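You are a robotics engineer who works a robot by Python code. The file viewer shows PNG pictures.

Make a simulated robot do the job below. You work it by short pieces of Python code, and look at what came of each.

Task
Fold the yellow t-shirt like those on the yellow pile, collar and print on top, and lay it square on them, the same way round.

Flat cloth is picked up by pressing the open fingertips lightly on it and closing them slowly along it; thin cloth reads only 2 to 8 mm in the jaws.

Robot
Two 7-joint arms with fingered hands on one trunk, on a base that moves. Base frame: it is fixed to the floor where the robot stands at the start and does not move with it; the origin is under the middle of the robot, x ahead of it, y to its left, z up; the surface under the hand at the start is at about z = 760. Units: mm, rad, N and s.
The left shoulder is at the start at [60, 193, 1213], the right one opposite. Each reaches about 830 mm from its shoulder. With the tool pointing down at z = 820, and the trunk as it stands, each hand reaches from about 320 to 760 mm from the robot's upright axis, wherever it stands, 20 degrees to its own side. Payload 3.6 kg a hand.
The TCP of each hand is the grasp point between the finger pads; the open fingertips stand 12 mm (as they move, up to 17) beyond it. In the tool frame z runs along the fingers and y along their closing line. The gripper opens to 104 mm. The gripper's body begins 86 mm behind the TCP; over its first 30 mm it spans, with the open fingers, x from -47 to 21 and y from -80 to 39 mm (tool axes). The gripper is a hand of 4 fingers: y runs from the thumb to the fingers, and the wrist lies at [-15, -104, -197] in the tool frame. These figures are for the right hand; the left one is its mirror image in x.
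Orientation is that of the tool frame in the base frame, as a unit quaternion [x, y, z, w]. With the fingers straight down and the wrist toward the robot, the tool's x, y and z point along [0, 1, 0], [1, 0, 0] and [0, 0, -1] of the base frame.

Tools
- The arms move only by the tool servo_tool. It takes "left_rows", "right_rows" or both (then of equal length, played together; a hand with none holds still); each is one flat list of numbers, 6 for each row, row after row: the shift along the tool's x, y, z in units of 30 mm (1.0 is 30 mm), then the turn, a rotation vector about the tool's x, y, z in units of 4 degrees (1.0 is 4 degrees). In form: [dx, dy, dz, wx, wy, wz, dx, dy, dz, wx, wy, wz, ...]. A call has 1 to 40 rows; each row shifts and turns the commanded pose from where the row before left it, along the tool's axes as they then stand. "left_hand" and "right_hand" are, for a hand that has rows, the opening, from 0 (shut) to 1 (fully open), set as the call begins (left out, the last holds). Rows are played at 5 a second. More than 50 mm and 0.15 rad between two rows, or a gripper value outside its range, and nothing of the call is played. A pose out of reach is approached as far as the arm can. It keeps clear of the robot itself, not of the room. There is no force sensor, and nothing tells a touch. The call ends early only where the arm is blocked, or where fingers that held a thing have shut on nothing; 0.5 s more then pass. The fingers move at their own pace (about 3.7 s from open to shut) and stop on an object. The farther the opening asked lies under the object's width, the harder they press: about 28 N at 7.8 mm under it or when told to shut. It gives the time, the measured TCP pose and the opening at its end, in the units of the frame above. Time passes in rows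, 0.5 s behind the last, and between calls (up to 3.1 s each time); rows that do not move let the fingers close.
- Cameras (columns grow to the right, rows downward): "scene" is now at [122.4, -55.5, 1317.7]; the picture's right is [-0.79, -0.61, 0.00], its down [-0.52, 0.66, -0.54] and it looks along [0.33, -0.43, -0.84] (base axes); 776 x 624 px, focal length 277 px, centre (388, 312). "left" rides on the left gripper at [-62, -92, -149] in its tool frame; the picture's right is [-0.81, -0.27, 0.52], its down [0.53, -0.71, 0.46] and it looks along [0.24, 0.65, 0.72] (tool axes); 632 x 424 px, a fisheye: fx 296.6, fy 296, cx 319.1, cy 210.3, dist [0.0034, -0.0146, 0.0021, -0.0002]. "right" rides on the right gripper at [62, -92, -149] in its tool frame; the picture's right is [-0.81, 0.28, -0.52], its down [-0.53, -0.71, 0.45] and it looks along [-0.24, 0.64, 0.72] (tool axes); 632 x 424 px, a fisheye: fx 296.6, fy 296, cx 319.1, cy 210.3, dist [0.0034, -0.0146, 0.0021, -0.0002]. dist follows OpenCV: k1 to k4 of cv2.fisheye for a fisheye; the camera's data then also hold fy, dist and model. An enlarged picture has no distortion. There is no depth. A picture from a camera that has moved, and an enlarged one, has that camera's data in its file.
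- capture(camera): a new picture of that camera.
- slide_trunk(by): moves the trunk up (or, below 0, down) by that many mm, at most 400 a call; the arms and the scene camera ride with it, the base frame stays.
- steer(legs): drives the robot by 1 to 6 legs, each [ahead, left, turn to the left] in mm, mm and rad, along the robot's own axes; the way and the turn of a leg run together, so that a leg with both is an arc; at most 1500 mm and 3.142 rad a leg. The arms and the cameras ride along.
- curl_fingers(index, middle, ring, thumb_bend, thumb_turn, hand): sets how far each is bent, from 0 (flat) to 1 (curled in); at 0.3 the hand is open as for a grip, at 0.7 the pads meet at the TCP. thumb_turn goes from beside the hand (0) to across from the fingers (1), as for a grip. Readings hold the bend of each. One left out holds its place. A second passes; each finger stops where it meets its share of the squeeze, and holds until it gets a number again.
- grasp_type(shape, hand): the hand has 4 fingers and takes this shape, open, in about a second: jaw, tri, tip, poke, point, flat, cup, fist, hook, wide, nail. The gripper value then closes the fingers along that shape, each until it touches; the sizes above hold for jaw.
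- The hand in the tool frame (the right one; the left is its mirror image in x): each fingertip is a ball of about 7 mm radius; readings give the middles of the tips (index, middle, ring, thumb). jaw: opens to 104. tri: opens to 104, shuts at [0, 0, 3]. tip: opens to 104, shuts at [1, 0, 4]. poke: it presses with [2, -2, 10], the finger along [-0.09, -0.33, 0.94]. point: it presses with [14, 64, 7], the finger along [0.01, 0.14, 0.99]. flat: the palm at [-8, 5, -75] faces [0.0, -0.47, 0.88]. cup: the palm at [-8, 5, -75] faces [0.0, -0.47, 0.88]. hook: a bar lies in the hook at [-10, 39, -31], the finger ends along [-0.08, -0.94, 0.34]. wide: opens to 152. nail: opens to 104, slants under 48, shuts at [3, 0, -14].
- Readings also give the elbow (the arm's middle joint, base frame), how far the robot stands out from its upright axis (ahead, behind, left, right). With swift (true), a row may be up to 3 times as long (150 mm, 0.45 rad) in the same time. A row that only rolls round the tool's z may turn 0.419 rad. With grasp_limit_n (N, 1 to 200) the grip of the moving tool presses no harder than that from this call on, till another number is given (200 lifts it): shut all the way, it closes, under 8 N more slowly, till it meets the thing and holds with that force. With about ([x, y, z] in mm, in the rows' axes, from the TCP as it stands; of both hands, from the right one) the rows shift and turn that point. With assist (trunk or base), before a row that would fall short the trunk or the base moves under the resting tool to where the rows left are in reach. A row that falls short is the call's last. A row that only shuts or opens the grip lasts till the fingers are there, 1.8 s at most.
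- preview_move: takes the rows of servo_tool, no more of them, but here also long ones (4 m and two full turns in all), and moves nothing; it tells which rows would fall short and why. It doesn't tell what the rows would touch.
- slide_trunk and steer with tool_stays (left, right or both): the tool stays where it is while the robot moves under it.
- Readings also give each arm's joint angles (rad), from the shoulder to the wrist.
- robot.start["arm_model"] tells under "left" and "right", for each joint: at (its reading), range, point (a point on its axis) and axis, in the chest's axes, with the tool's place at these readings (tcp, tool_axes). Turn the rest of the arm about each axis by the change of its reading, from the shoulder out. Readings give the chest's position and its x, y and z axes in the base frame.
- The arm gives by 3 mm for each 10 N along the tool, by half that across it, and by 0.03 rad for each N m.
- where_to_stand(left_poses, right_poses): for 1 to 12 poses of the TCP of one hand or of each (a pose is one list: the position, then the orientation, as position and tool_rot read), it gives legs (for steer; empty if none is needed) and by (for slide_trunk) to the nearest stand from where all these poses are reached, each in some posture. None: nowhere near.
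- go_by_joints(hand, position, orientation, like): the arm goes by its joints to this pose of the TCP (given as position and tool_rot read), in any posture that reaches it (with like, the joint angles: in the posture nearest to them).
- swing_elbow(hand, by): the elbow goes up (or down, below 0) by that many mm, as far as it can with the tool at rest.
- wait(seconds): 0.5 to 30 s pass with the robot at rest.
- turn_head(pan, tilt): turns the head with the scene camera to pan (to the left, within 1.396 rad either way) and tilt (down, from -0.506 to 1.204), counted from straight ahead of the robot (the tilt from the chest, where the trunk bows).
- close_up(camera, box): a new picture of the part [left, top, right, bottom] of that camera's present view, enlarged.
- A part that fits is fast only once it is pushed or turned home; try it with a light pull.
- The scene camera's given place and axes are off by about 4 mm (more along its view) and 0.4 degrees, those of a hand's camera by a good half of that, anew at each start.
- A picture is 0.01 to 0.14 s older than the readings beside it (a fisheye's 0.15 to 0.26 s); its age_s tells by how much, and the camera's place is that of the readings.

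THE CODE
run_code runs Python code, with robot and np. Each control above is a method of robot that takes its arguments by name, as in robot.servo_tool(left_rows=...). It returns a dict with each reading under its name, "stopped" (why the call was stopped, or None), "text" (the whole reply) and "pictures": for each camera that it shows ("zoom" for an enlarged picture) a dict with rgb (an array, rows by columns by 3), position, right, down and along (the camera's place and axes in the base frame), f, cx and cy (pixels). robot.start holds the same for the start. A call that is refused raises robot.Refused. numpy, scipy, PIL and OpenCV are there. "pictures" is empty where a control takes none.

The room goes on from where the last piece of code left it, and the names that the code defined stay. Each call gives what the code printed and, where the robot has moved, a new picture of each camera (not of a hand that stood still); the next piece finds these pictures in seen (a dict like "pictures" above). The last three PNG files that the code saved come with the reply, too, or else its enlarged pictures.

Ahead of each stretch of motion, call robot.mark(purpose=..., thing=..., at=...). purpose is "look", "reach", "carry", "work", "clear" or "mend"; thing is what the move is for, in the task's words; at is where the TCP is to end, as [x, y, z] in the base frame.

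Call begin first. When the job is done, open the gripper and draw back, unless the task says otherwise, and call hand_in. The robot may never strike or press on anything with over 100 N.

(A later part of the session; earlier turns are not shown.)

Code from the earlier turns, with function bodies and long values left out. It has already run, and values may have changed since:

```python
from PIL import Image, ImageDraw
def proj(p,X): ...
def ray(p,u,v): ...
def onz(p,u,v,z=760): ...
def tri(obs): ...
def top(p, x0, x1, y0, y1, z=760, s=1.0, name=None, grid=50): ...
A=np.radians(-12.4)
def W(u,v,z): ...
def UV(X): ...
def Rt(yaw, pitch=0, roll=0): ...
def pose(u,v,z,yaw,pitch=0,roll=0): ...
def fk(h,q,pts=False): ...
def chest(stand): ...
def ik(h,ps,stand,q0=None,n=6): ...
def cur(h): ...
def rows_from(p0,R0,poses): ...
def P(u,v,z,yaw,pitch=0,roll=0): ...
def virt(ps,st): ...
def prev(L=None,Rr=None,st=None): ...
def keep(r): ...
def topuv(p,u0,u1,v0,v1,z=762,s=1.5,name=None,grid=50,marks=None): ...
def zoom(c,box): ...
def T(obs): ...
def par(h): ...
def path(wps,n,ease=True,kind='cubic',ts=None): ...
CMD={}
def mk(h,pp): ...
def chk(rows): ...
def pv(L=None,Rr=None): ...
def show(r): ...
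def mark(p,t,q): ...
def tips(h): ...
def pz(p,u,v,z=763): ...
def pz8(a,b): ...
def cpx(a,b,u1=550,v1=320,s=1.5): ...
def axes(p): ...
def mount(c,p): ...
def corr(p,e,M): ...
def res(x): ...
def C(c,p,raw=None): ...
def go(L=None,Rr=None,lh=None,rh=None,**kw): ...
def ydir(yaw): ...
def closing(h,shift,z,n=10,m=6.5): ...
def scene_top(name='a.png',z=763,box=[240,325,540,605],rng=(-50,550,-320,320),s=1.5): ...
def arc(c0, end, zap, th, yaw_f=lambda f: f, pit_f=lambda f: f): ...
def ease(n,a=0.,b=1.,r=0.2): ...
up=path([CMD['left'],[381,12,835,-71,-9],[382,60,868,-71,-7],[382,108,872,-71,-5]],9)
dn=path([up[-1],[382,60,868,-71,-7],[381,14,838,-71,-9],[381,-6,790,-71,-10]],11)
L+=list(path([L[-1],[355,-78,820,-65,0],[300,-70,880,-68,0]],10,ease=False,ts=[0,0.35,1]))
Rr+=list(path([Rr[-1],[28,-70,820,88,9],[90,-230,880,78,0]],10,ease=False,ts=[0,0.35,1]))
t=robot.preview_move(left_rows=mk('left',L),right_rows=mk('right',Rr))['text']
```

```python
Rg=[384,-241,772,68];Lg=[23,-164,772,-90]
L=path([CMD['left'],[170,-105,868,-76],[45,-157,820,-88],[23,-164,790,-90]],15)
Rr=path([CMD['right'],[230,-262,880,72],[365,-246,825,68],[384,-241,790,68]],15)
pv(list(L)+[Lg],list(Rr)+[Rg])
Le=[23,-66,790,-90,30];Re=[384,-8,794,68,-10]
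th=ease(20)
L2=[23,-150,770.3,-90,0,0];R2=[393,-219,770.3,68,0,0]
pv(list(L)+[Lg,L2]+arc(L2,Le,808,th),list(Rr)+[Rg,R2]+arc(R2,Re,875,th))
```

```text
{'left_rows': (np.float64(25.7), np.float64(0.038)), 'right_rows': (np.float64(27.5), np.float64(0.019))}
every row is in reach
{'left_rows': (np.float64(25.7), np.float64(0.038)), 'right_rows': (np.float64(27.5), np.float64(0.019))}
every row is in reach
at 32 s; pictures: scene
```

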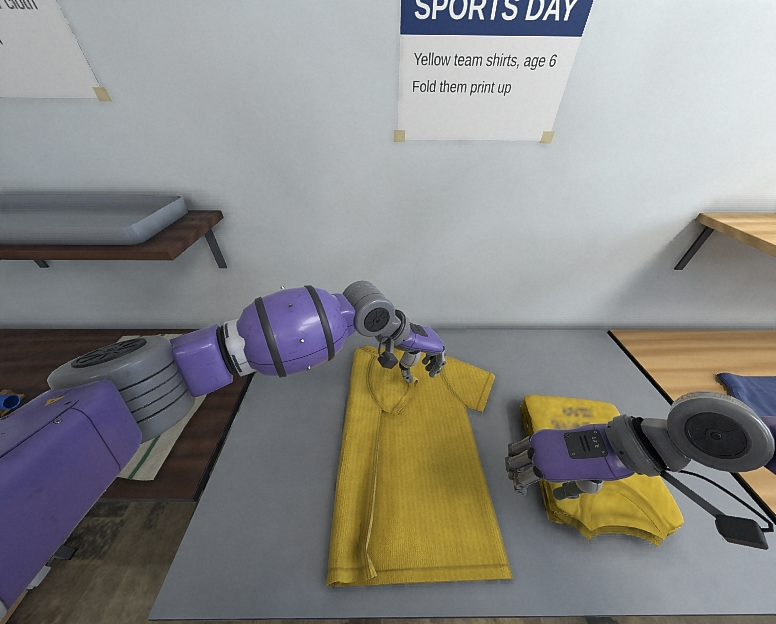

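```python
mark('reach','right sleeve and right hem corner of the yellow t-shirt',Rg)
r=go(L,Rr)
def hand_top(h,rng,name,z=764,s=4,box=None):
    raw=robot.capture(camera=h)['pictures'][h]
    Z=zoom(h,box or ([200,150,460,410] if h=='right' else [200,140,480,420]))
    topuv(C(h,Z,raw),*rng,z=z,s=s,name=name,grid=20,marks=list(tips(h)));return C(h,Z,raw)
hand_top('left',(-40,100,-240,-100),'a.png',z=762);hand_top('right',(270,440,-320,-160),'b.png',z=763)
print(tips('left'),tips('right'))
```

```text
stopped None t 35.5
left [  22.4 -164.6  791.4  -90.    -0.2   -0.3] cmd [  23. -164.  790.  -90.    0.    0.] w 36.2 tips [[-5.1, 23.6, 4.7], [10.6, 24.3, 3.6], [26.2, 25.3, 0.0], [0.5, -24.9, 3.5]] q [1.288, 0.194, -1.7, 1.908, 0.698, -0.941, 0.232] elb [  70.5  226.2 1008. ]
right [ 384.4 -242.2  789.3   68.1    0.3   -0. ] cmd [ 384. -241.  790.   68.   -0.    0.] w 36.8 tips [[5.8, 25.6, 3.9], [-10.0, 26.6, 4.0], [-28.0, 26.0, 0.1], [-0.1, -27.5, 2.3]] q [1.426, 0.515, -1.018, 0.6, 1.759, -1.124, -1.415] elb [  84.6 -322.5 1074. ]
[[  17.3 -188.2  786.6]
 [  33.  -188.9  787.7]
 [  48.6 -189.9  791.2]
 [  22.9 -139.7  788. ]] [[ 388.6 -216.3  785.5]
 [ 403.6 -221.2  785.4]
 [ 420.1 -228.5  789.3]
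 [ 374.2 -267.8  786.9]]
at 35 s; pictures: scene, right, left, a.png, b.png
```

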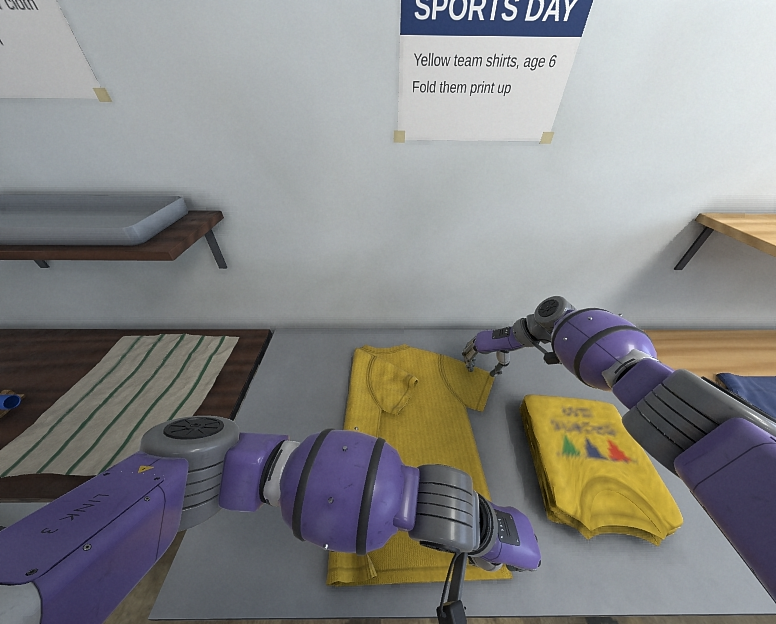

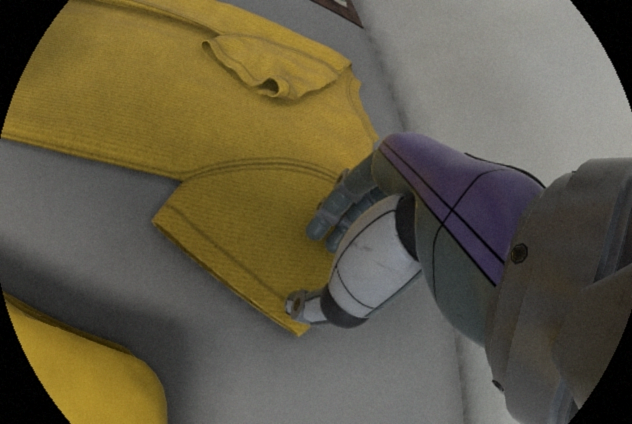

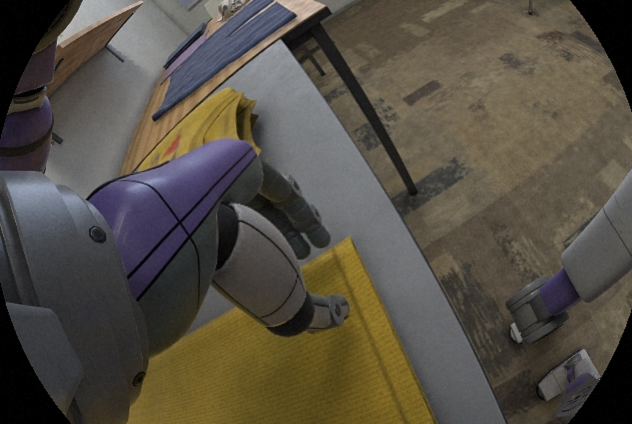

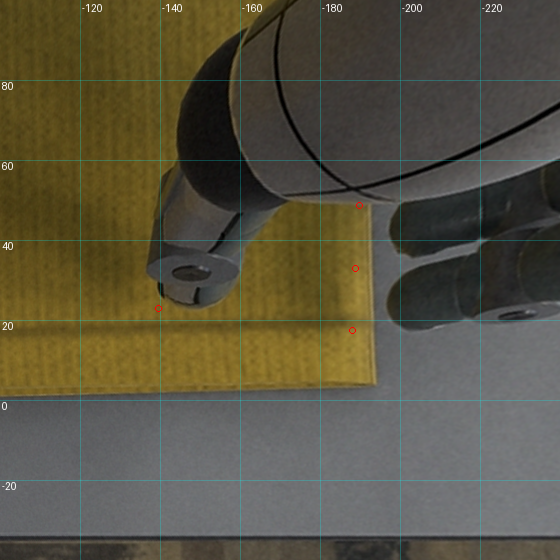

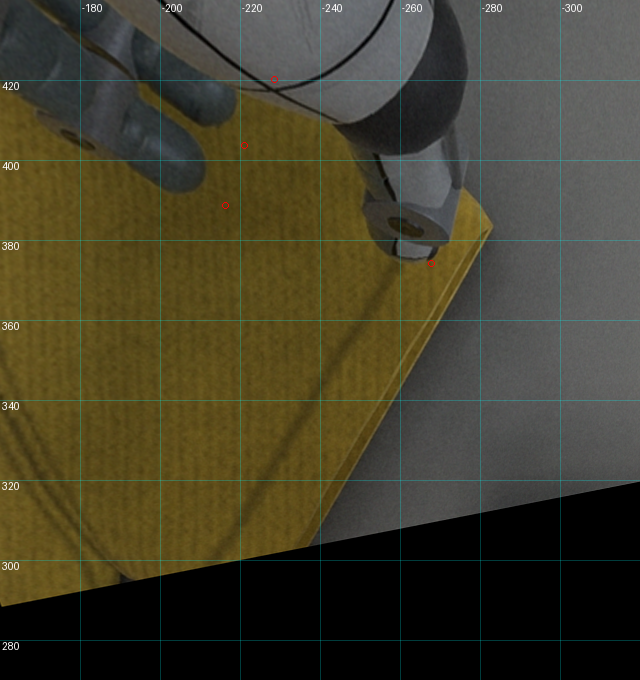

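```python
Rg=[383,-241,771.5,68];Lg=[22,-164,771.5,-90]
r=go(path([CMD['left'],Lg],5),path([CMD['right'],Rg],5))
r=go(closing('left',-14,770.5,n=9,m=5.5),closing('right',23,770.5,n=9,m=6),0,0)
Zs=scene_top()
Image.fromarray(zoom('left',[260,190,420,350])['rgb']).save('b.png');Image.fromarray(zoom('right',[220,190,380,350])['rgb']).save('c.png')
```

```text
stopped None t 36.7
left [  21.6 -165.4  773.3  -90.1   -0.1   -0.2] cmd [  22.  -164.   771.5  -90.     0.     0. ] w 35.8 tips [[-5.1, 23.6, 4.7], [11.6, 24.4, 2.6], [26.2, 25.3, 0.0], [0.5, -24.9, 3.5]] q [1.258, 0.19, -1.716, 1.859, 0.679, -0.901, 0.211] elb [  64.6  224.9 1001. ]
right [ 383.8 -242.2  772.8   68.1    0.1   -0.1] cmd [ 383.  -241.   771.5   68.     0.     0. ] w 36.8 tips [[5.8, 25.6, 3.9], [-10.4, 25.3, 4.6], [-28.0, 26.0, 0.1], [-0.1, -27.5, 2.3]] q [1.428, 0.459, -1.0, 0.478, 1.766, -1.121, -1.501] elb [  90.4 -306.9 1071. ]
stopped None t 39.0
left [  21.9 -151.5  773.8  -90.1    0.    -0.1] cmd [  22.  -150.   770.5  -90.     0.     0. ] w 0.0 tips [[-6.6, 3.1, 3.8], [11.2, 4.1, 4.4], [28.1, 0.7, 1.3], [-0.5, -11.3, 3.9]] q [1.26, 0.234, -1.717, 1.899, 0.675, -0.895, 0.206] elb [  63.6  239.  1003. ]
right [ 393.2 -220.7  773.2   68.1    0.2   -0.2] cmd [ 391.6 -219.7  770.5   68.     0.     0. ] w 0.0 tips [[5.2, 4.2, 4.7], [-9.7, 4.2, 3.7], [-28.6, 0.0, 1.0], [0.4, -11.4, 3.8]] q [1.454, 0.391, -1.0, 0.407, 1.751, -1.11, -1.503] elb [ 100.2 -286.4 1074. ]
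at 40 s; pictures: scene, right, left, a.png, b.png, c.png
```

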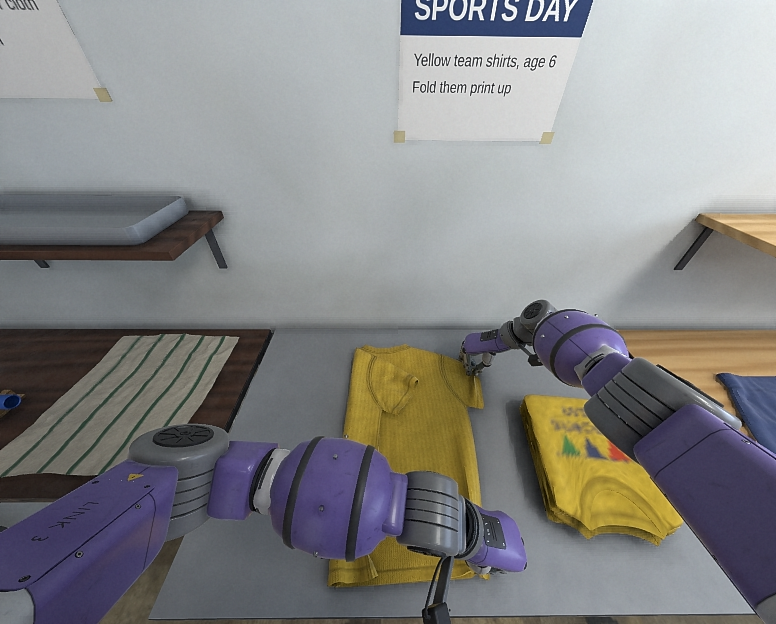

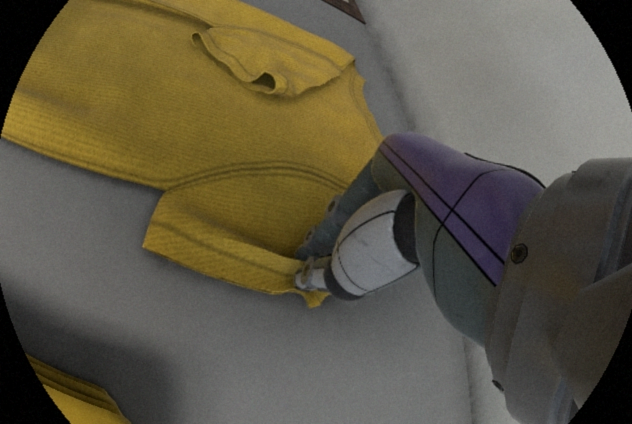

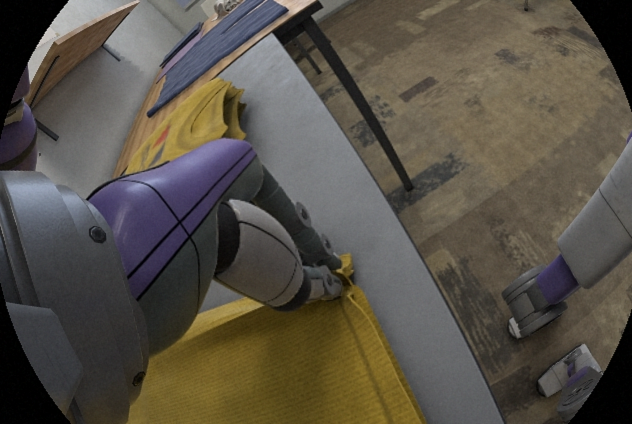

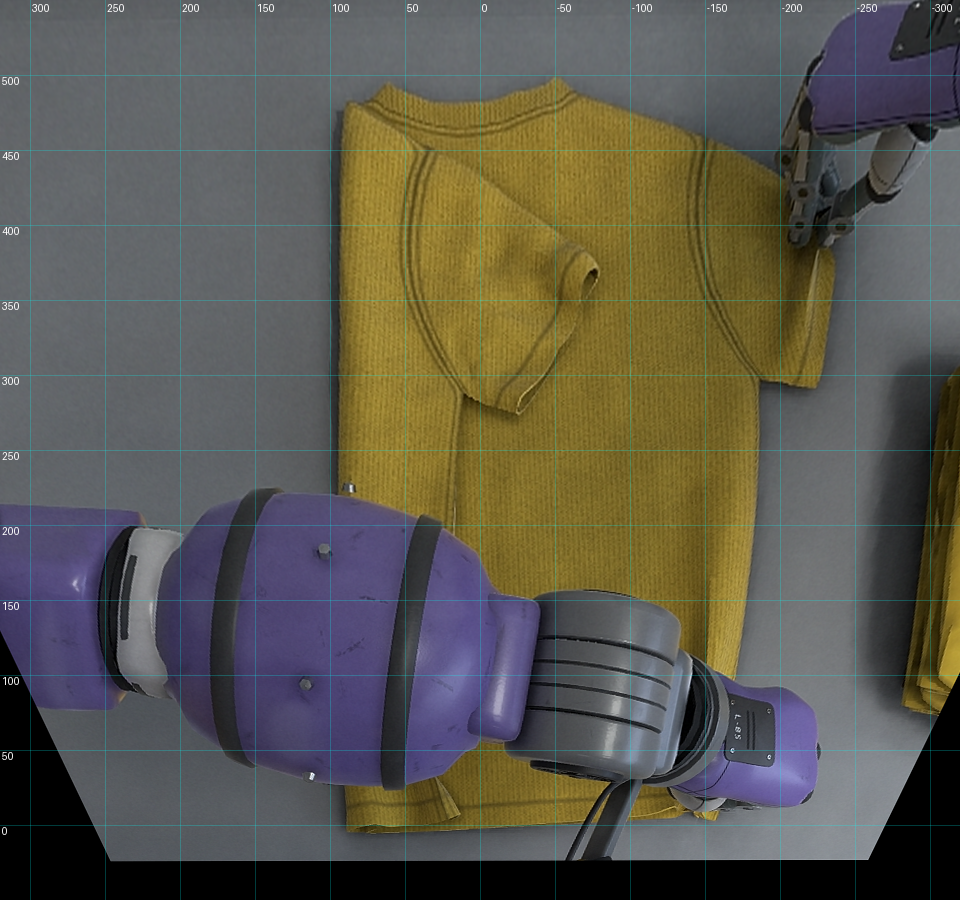

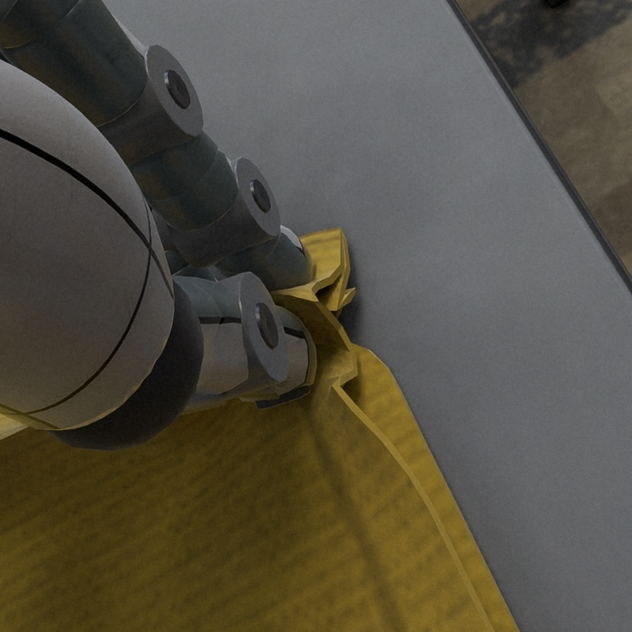

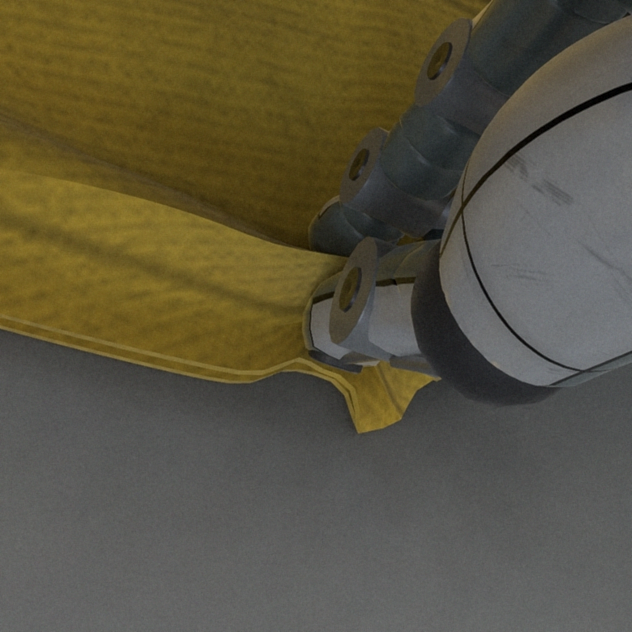

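```python
Le=[21,-68,790,-90,30];Re=[387,-5,795,68,-10]
L0=CMD['left'].copy();R0=CMD['right'].copy()
th=ease(24)
L=arc(L0,Le,808,th);Rr=arc(R0,Re,878,th)
t=robot.preview_move(left_rows=mk('left',L),right_rows=mk('right',Rr))['text'];print(t[:200])
if t.startswith('every'):
    mark('work','fold the right side of the yellow t-shirt in',Re)
    r=go(L,Rr)
    Zs=scene_top()
```

```text
every row is in reach
left fingertips at the last pose, as now bent (base frame): [[302.0, -408.0, 789.0], [318.0, -410.0, 789.0], [336.0, -411.0, 790.0], [311.0, -397.0, 782.0]]
right fingertips at t
stopped None t 45.3
left [ 21.2 -69.3 791.5 -90.1  30.1   0.2] cmd [ 21. -68. 790. -90.  30.   0.] w 0.0 tips [[-6.6, 3.1, 3.8], [9.5, 2.2, 3.7], [28.1, 0.7, 1.3], [0.1, -10.0, 4.4]] q [1.262, 0.717, -1.881, 2.011, 0.731, -0.021, -0.065] elb [  18.5  378.6 1038. ]
right [387.   -7.  793.6  67.8 -10.2  -0.2] cmd [387.  -5. 795.  68. -10.   0.] w 0.0 tips [[7.7, 5.6, 4.8], [-10.5, 2.2, 4.1], [-28.6, 0.0, 1.0], [0.5, -8.9, 3.9]] q [1.532, 0.096, -1.271, 0.635, 1.435, -0.991, -0.794] elb [ 120.6 -192.8 1083. ]
at 45 s; pictures: scene, right, left, a.png
```

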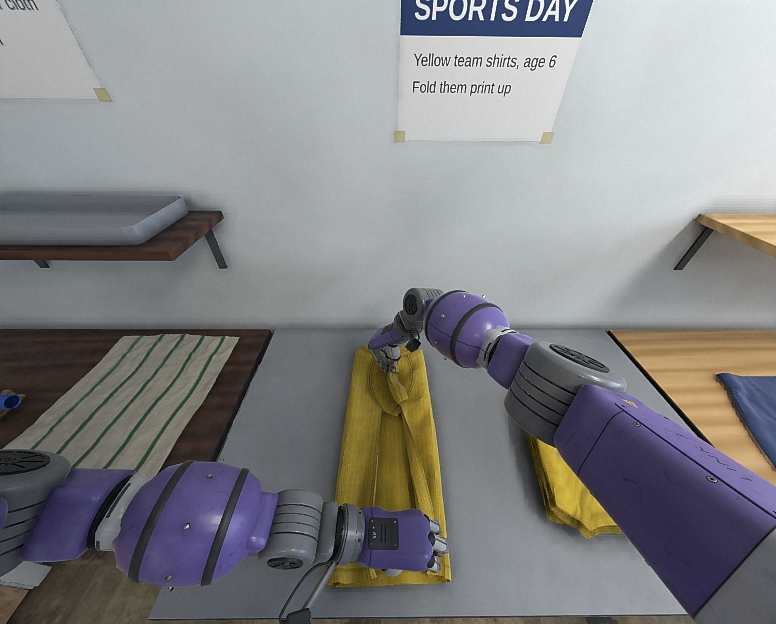

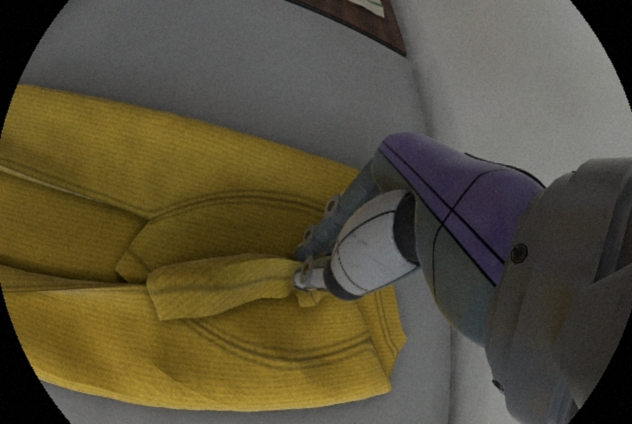

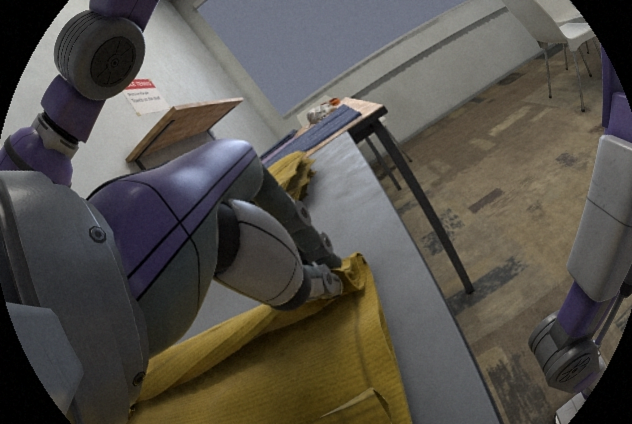

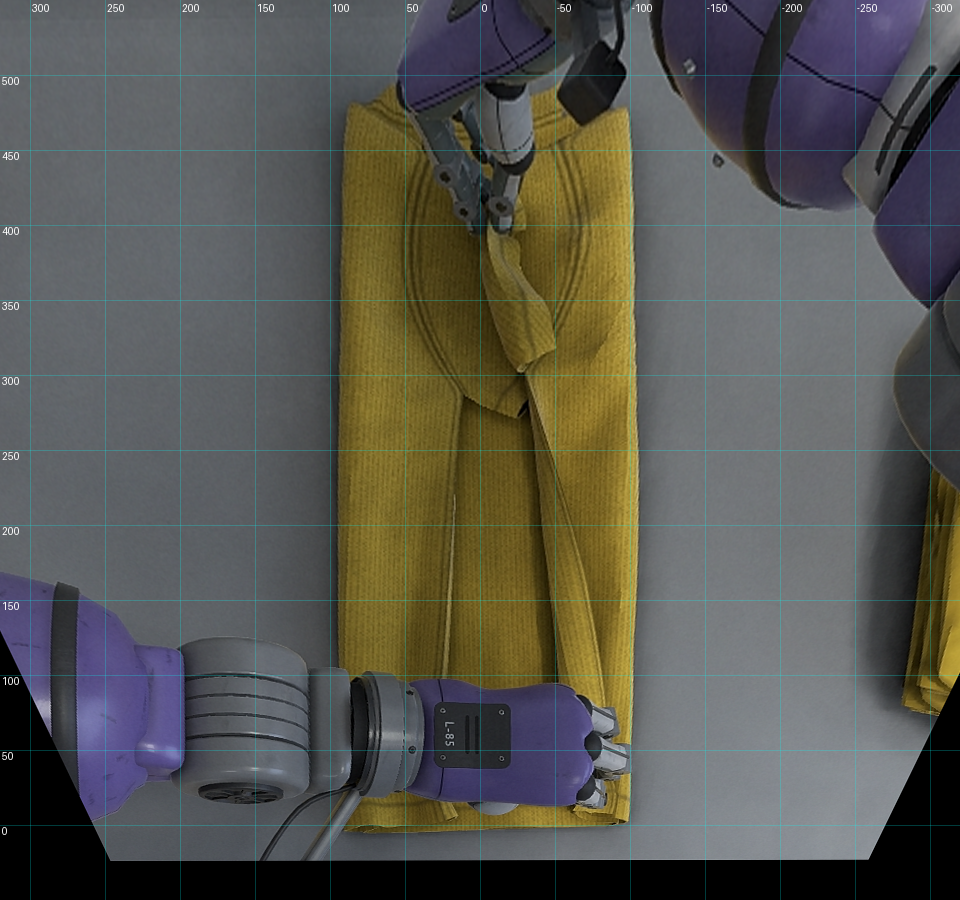

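```python
L=[[21,-68,790,-90,30],[21,-67,790,-90,28],[21,-66,790,-90,26],[21,-64,790,-90,23],[21,-58,790,-90,20],[21,-48,790,-90,18],[21,-34,792,-90,16],[21,-20,800,-90,14]]
Rr=[[387,0,795,68,-10],[387,4,795,68,-10],[387,6,795,68,-9],[387,8,795,67,-8],[386,13,795,66,-6],[384,23,795,65,-4],[380,38,796,64,-2],[375,54,800,63,0]]
L+=list(path([L[-1],[28,20,828,-82,8],[50,150,845,-55,0]],11,ease=False,ts=[0,0.33,1]))
Rr+=list(path([Rr[-1],[355,62,835,62,0],[230,-110,880,45,0]],11,ease=False,ts=[0,0.28,1]))
pv(L,Rr)
t=robot.preview_move(left_rows=mk('left',L),right_rows=mk('right',Rr))['text']
if t.startswith('every'):
    mark('clear','right side of the yellow t-shirt',[230,-110,880])
    r=go(L,Rr,0.36,0.36)
    Zs=scene_top()
```

```text
{'left_rows': (np.float64(20.1), np.float64(0.074)), 'right_rows': (np.float64(36.0), np.float64(0.049))}
every row is in reach
stopped None t 49.6
left [ 50.1 149.5 846.3 -55.2   0.1  -0.1] cmd [ 50. 150. 845. -55.  -0.   0.] w 37.1 tips [[-6.4, 26.0, 4.3], [9.6, 25.2, 4.3], [28.2, 25.8, 0.2], [-0.4, -27.1, 3.4]] q [1.222, 1.367, -1.595, 2.508, 0.538, -0.661, 0.473] elb [ -99.   494.1 1148. ]
right [ 229.8 -111.7  879.8   45.2    0.1    0.1] cmd [ 230. -110.  880.   45.    0.    0.] w 36.5 tips [[6.1, 26.0, 4.4], [-10.4, 25.5, 4.1], [-27.3, 26.0, 0.2], [-0.5, -26.2, 2.7]] q [1.354, 0.972, -1.272, 2.068, 0.951, -0.906, 0.34] elb [   1.4 -433.  1102. ]
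at 50 s; pictures: scene, right, left, a.png
```

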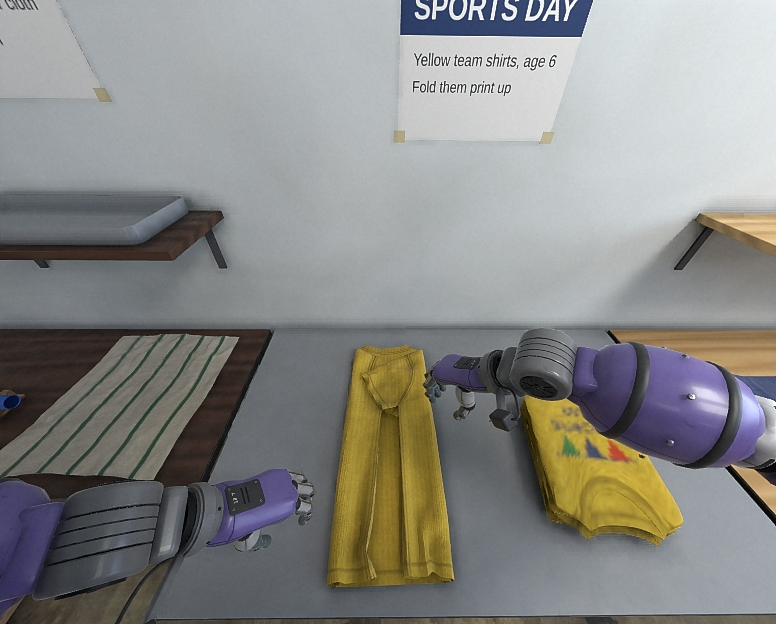

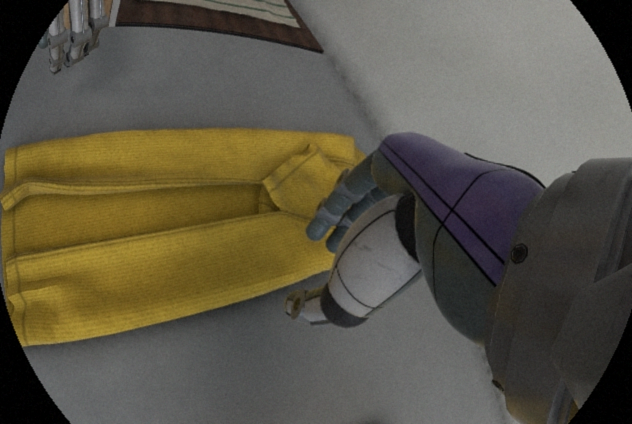

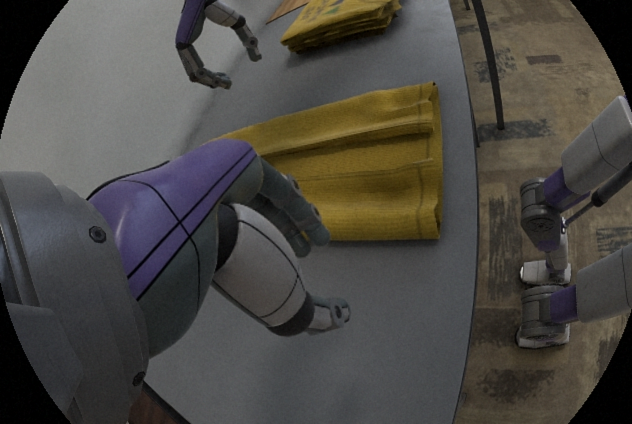

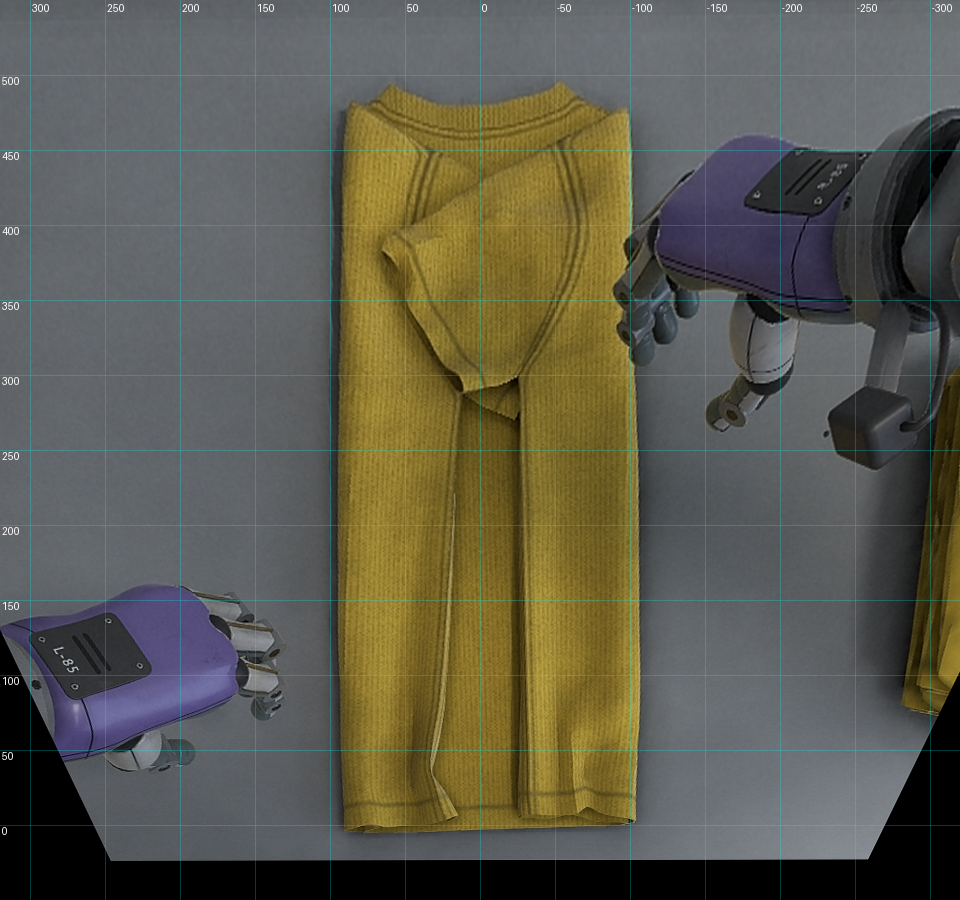

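```python
def arcu(c0,end,zap,th,skew=0):
    return arc(c0,end,zap,th)
def pvs(L,Rr,st=None):
    kw={}
    for h,pp in(('left',L),('right',Rr)):
        ps=[P(*q) for q in pp]
        if st: ps=[virt(p,st) for p in ps]
        kw[h+'_rows']=rows_from(*P(*CMD[h]),ps)
    t=robot.preview_move(**kw)['text'];print('\n'.join(l[:230] for l in t.split('\n') if 'fingertips' not in l));return t.startswith('every')
for st,yw in [(None,25),(None,40),((-270,0,0),25),((-300,0,0),22),((-320,0,0),20)]:
  for pe in (0,12):
    print(st,yw,pe)
    th=ease(14)
    a=[40,62,770.5,-yw,0,0];b=[44,-73,770.5,yw,0,0]
    L=[[60,110,815,-45],[28,65,795,-yw],[28,65,771,-yw],a]+arc(a,[445,62,805,-20,pe],945,th)
    Rr=[[120,-100,840,40],[32,-76,795,yw],[32,-76,771,yw],b]+arc(b,[445,-73,805,20,pe],945,th)
    pvs(L,Rr,st)
```

```text
None 25 0
left hand would fall short: row 7, 8, 9 (row 7: joint 4 at its end (1 is at the shoulder); short by 33.0 mm and 0.0 rad; another posture of the arm reaches the last pose; with assist the robot looks for a place from which the rows
right hand would fall short: row 7, 8, 9 (row 7: joint 4 at its end (1 is at the shoulder); short by 37.0 mm and 0.0 rad; another posture of the arm reaches the last pose; with assist the robot looks for a place from which the row
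None 25 12
left hand would fall short: row 7, 8, 9 (row 7: joint 4 at its end (1 is at the shoulder); short by 36.0 mm and 0.017 rad; another posture of the arm reaches the last pose; with assist the robot looks for a place from which the ro
right hand would fall short: row 7, 8, 9, 10 (row 7: joint 4 at its end (1 is at the shoulder); short by 39.0 mm and 0.017 rad; another posture of the arm reaches the last pose; with assist the robot looks for a place from which t
None 40 0
left hand would fall short: row 7, 8 (row 7: joint 4 at its end (1 is at the shoulder); short by 23.0 mm and 0.017 rad; another posture of the arm reaches the last pose; with assist the robot looks for a place from which the rows 
right hand would fall short: row 7, 8 (row 7: joint 4 at its end (1 is at the shoulder); short by 23.0 mm and 0.017 rad; another posture of the arm reaches the last pose; with assist the robot looks for a place from which the rows
None 40 12
left hand would fall short: row 7, 8, 9 (row 7: joint 4 at its end (1 is at the shoulder); short by 28.0 mm and 0.017 rad; another posture of the arm reaches the last pose; with assist the robot looks for a place from which the ro
right hand would fall short: row 7, 8, 9 (row 7: joint 4 at its end (1 is at the shoulder); short by 28.0 mm and 0.017 rad; another posture of the arm reaches the last pose; with assist the robot looks for a place from which the r
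(-270, 0, 0) 25 0
every row is in reach
(-270, 0, 0) 25 12
every row is in reach
(-300, 0, 0) 22 0
left hand would fall short: row 16, 17, 18 (row 16: the arm is stretched; short by 13.0 mm and 0.0 rad; the last pose is in reach with the trunk moved by -200.0 mm; with assist the robot looks for a place from which the rows are i
right hand would fall short: row 16, 17, 18 (row 16: the arm is stretched; short by 11.0 mm and 0.0 rad; the last pose is in reach with the trunk moved by -50.0 mm; with assist the robot looks for a place from which the rows are i
(-300, 0, 0) 22 12
left hand would fall short: row 18 (row 18: the arm is stretched; short by 7.0 mm and 0.0 rad; the last pose is in reach with the trunk moved by -100.0 mm; with assist the robot looks for a place from which the rows are in reach)
right hand would fall short: row 18 (row 18: the arm is stretched; short by 7.0 mm and 0.0 rad; the last pose is in reach with the trunk moved by -100.0 mm; with assist the robot looks for a place from which the rows are in reach)
(-320, 0, 0) 20 0
left hand would fall short: row 16, 17, 18 (row 16: the arm is stretched; short by 39.0 mm and 0.0 rad; the last pose is in reach with the trunk moved by -150.0 mm; with assist the robot looks for a place from which the rows are i
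right hand would fall short: row 16, 17, 18 (row 16: the arm is stretched; short by 38.0 mm and 0.0 rad; the last pose is in reach with the trunk moved by -150.0 mm; with assist the robot looks for a place from which the rows are 
(-320, 0, 0) 20 12
left hand would fall short: row 17, 18 (row 17: the arm is stretched; short by 31.0 mm and 0.017 rad; the last pose is in reach with the trunk moved by -150.0 mm; with assist the robot looks for a place from which the rows are in 
right hand would fall short: row 17, 18 (row 17: the arm is stretched; short by 30.0 mm and 0.017 rad; the last pose is in reach with the trunk moved by -150.0 mm; with assist the robot looks for a place from which the rows are in
at 50 s; pictures: scene
```

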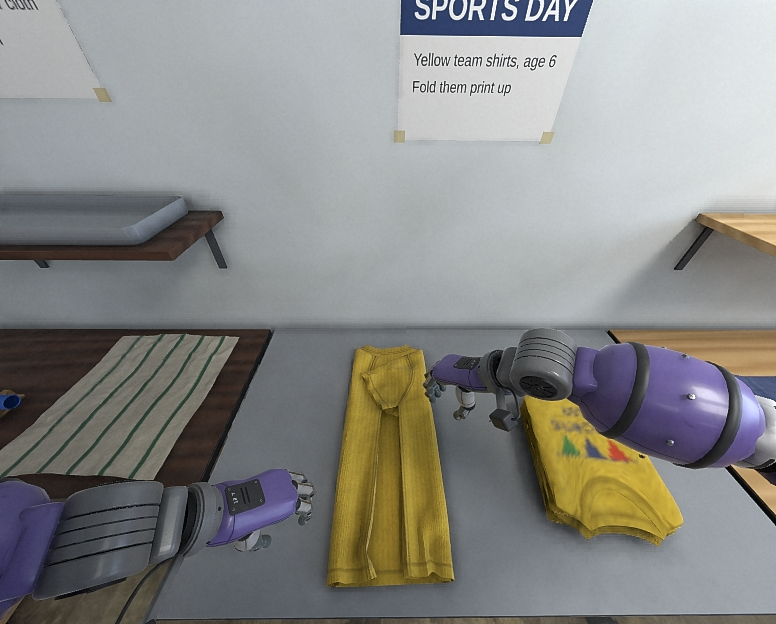

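```python
mark('reach','hem of the yellow t-shirt',[28,63,790])
r=keep(robot.steer(legs=[[-42,-5,0]]))
x,y,hd=r['robot x, y, heading'];print(UV([x,y,0]),np.degrees(hd-A))
def resync():
    for h in('left','right'): CMD[h]=par(h)
resync();print(CMD)
La=[26,62,797,-21,4];Ra=[30,-73,797,21,4]
L=path([CMD['left'],[24,100,820,-36,2],La],13);Rr=path([CMD['right'],[80,-88,835,30,2],Ra],13)
th=ease(14);a=[47,54,772,-21,4,0];b=[51,-65,772,21,4,0]
ok=pvs(list(L)+[a]+arc(a,[418,56,812,-18,-8],950,th),list(Rr)+[b]+arc(b,[418,-66,812,18,-8],950,th))
```

```text
[-268.8   -3.3    0. ] 0.08140740468730076
{'left': array([  8.9, 144.3, 845.8, -55.2,  -0. ,  -0.1]), 'right': array([ 189.3, -115.6,  879.3,   45.2,   -0.1,    0.1])}
every row is in reach
at 51 s; pictures: scene, right, left
```

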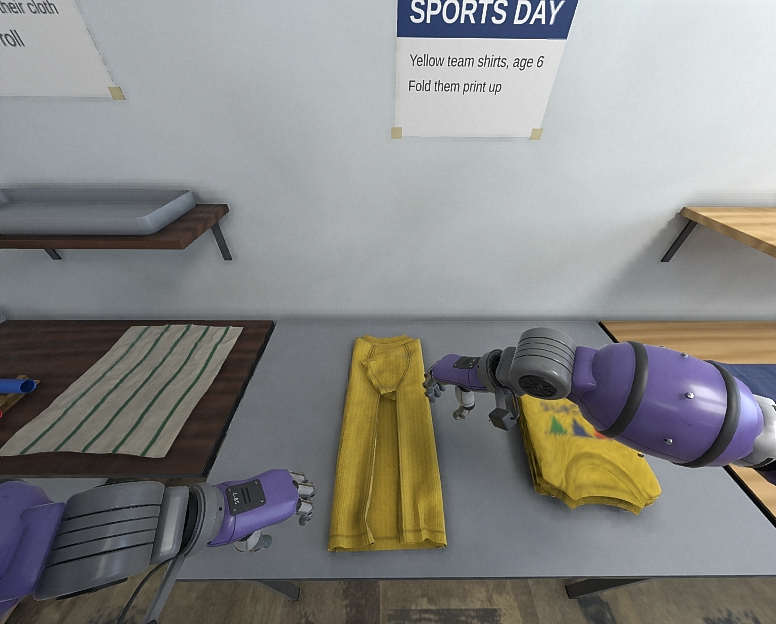

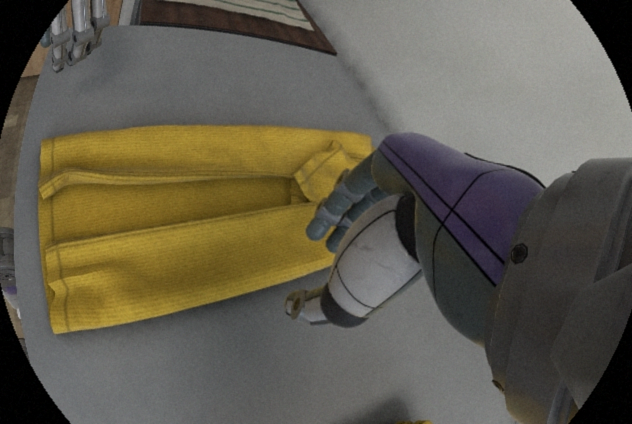

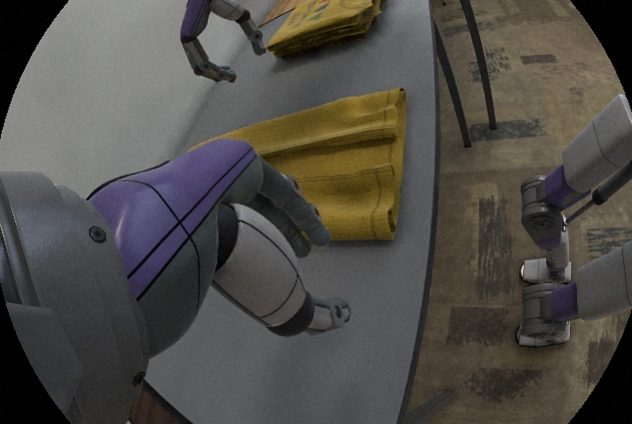

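```python
Zs=scene_top('c.png',box=[270,320,510,570],rng=(-50,530,-150,150),s=1.5)
r=go(L,Rr,0.39,0.39)
ZL=hand_top('left',(-40,110,-130,110),'a.png',z=765,box=[200,120,560,420]);ZR=hand_top('right',(-40,110,-130,110),'b.png',z=765,box=[80,120,440,420])
print(tips('left'),tips('right'))
```

```text
stopped None t 54.0
left [ 25.1  62.1 797.  -21.    4.    0.1] cmd [ 26.  62. 797. -21.   4.   0.] w 38.7 tips [[-5.6, 27.1, 4.8], [11.2, 27.4, 4.6], [28.2, 28.4, 0.0], [0.2, -27.9, 2.8]] q [0.864, 0.852, -1.499, 2.414, -0.173, -1.316, 1.241] elb [-107.1  405.3 1008. ]
right [ 28.9 -73.2 797.1  21.    3.9   0. ] cmd [ 30. -73. 797.  21.   4.   0.] w 38.7 tips [[7.0, 26.2, 4.2], [-10.5, 28.0, 3.8], [-26.7, 27.1, 1.8], [-0.3, -28.0, 2.8]] q [0.756, 0.864, -1.37, 2.414, -0.161, -1.281, 1.162] elb [-125.7 -413.8 1003. ]
[[ 48.7  47.1 794.1]
 [ 55.   62.7 794.3]
 [ 61.7  78.3 799. ]
 [ -0.6  72.2 792.3]] [[ 51.1 -57.2 794.7]
 [ 59.  -72.9 795.2]
 [ 63.8 -88.4 797.1]
 [  3.1 -83.4 792.4]]
at 54 s; pictures: scene, right, left, c.png, a.png, b.png
```

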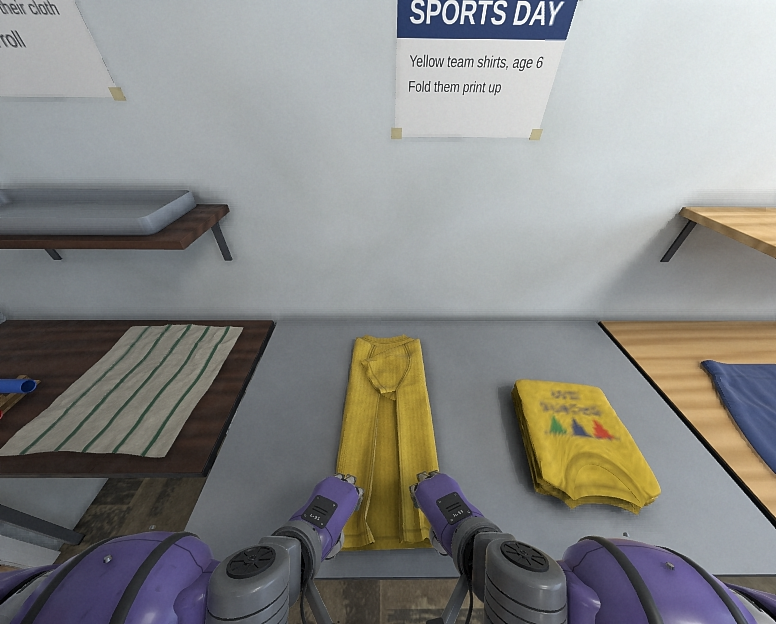

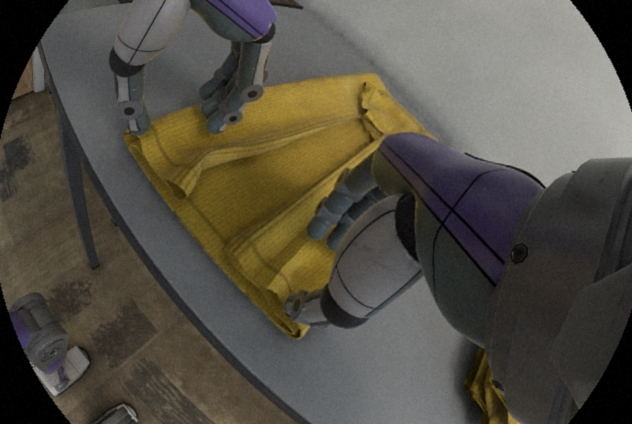

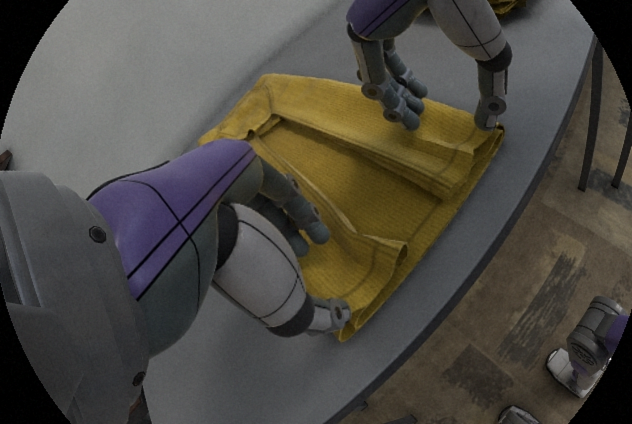

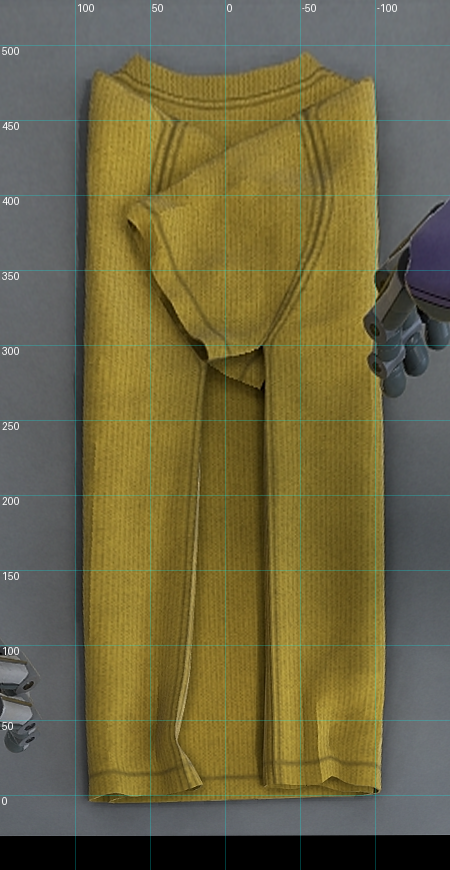

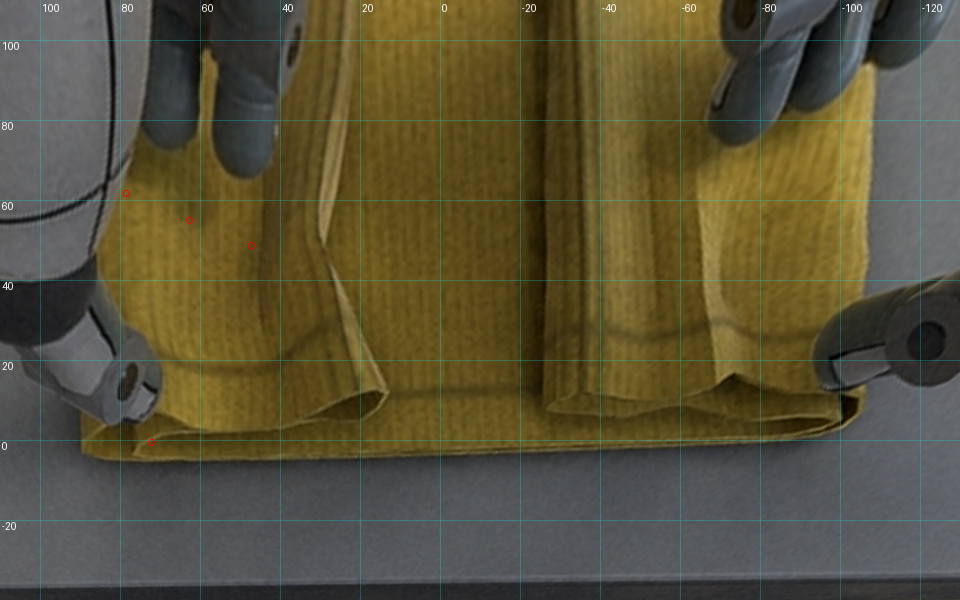

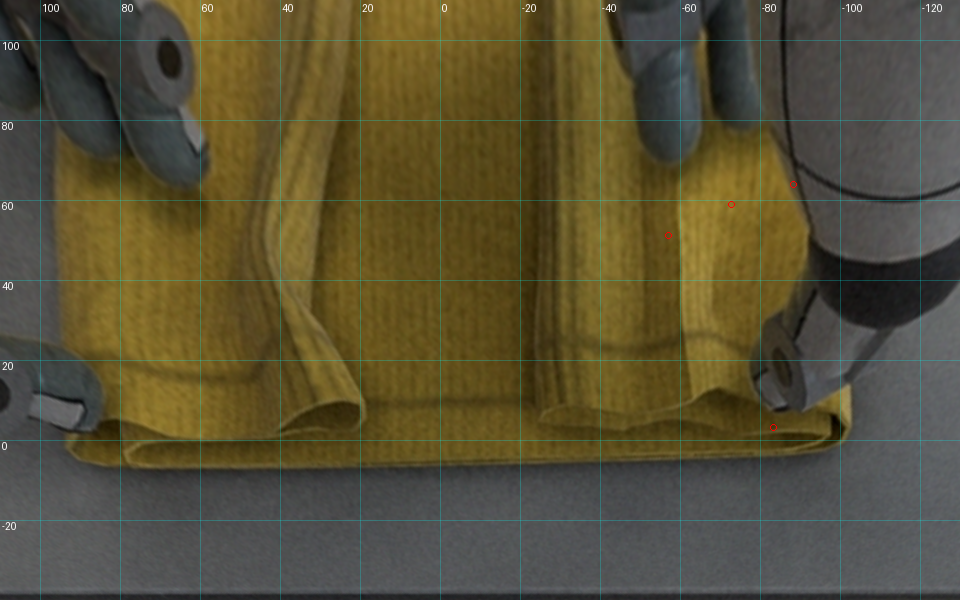

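```python
Lg=[26.5,62,774,-21,4];Rg=[30.5,-73,774,21,4]
r=go(path([CMD['left'],Lg],6),path([CMD['right'],Rg],6))
def closing2(h,shift,z,pitch,n=10,m=6.5):
    c=CMD[h].copy();out=[]
    for i in range(1,n+1):
        f=min(1,i/m);q=c.copy();q[:2]+=ydir(c[3])*shift*f;q[2]=z;q[4]=c[4]+(pitch-c[4])*f;out.append(q)
    return out
r=go(closing2('left',22,773,4,n=9),closing2('right',22,773,4,n=9),0,0)
Zs=scene_top('c.png',box=[270,320,510,570],rng=(-50,530,-150,150),s=1.5)
Image.fromarray(zoom('left',[260,100,540,380])['rgb']).save('a.png');Image.fromarray(zoom('right',[100,100,380,380])['rgb']).save('b.png')
```

```text
stopped None t 55.7
left [ 25.3  61.  776.5 -21.1   3.8   0. ] cmd [ 26.5  62.  774.  -21.    4.    0. ] w 39.7 tips [[-5.6, 27.1, 4.8], [11.2, 27.4, 4.6], [28.2, 28.4, 0.0], [1.2, -28.2, 3.0]] q [0.836, 0.838, -1.504, 2.346, -0.204, -1.26, 1.255] elb [-111.6  402.2 1003. ]
right [ 29.6 -73.2 776.1  21.1   3.8  -0. ] cmd [ 30.5 -73.  774.   21.    4.    0. ] w 39.7 tips [[7.0, 26.2, 4.2], [-10.5, 28.0, 3.8], [-26.7, 27.1, 1.8], [-0.3, -28.0, 2.8]] q [0.73, 0.852, -1.374, 2.344, -0.192, -1.222, 1.176] elb [-130.2 -411.8  999. ]
stopped None t 58.3
left [ 46.3  53.4 776.2 -21.1   4.1   0. ] cmd [ 47.   54.1 773.  -21.    4.    0. ] w 0.0 tips [[-6.4, 3.2, 4.4], [9.4, 3.7, 4.1], [28.4, 0.4, -0.1], [-1.3, -11.8, 2.7]] q [0.873, 0.803, -1.475, 2.302, -0.147, -1.248, 1.23] elb [ -99.7  394.6 1000. ]
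right [ 50.3 -64.4 775.7  21.1   3.8   0.1] cmd [ 51.  -65.1 773.   21.    4.    0. ] w 0.0 tips [[7.1, 3.9, 3.7], [-13.2, 5.2, 4.9], [-27.5, 0.1, 0.9], [0.1, -10.9, 3.1]] q [0.792, 0.813, -1.37, 2.3, -0.133, -1.218, 1.162] elb [-114.9 -402.3  995. ]
at 61 s; pictures: scene, right, left, c.png, a.png, b.png
```

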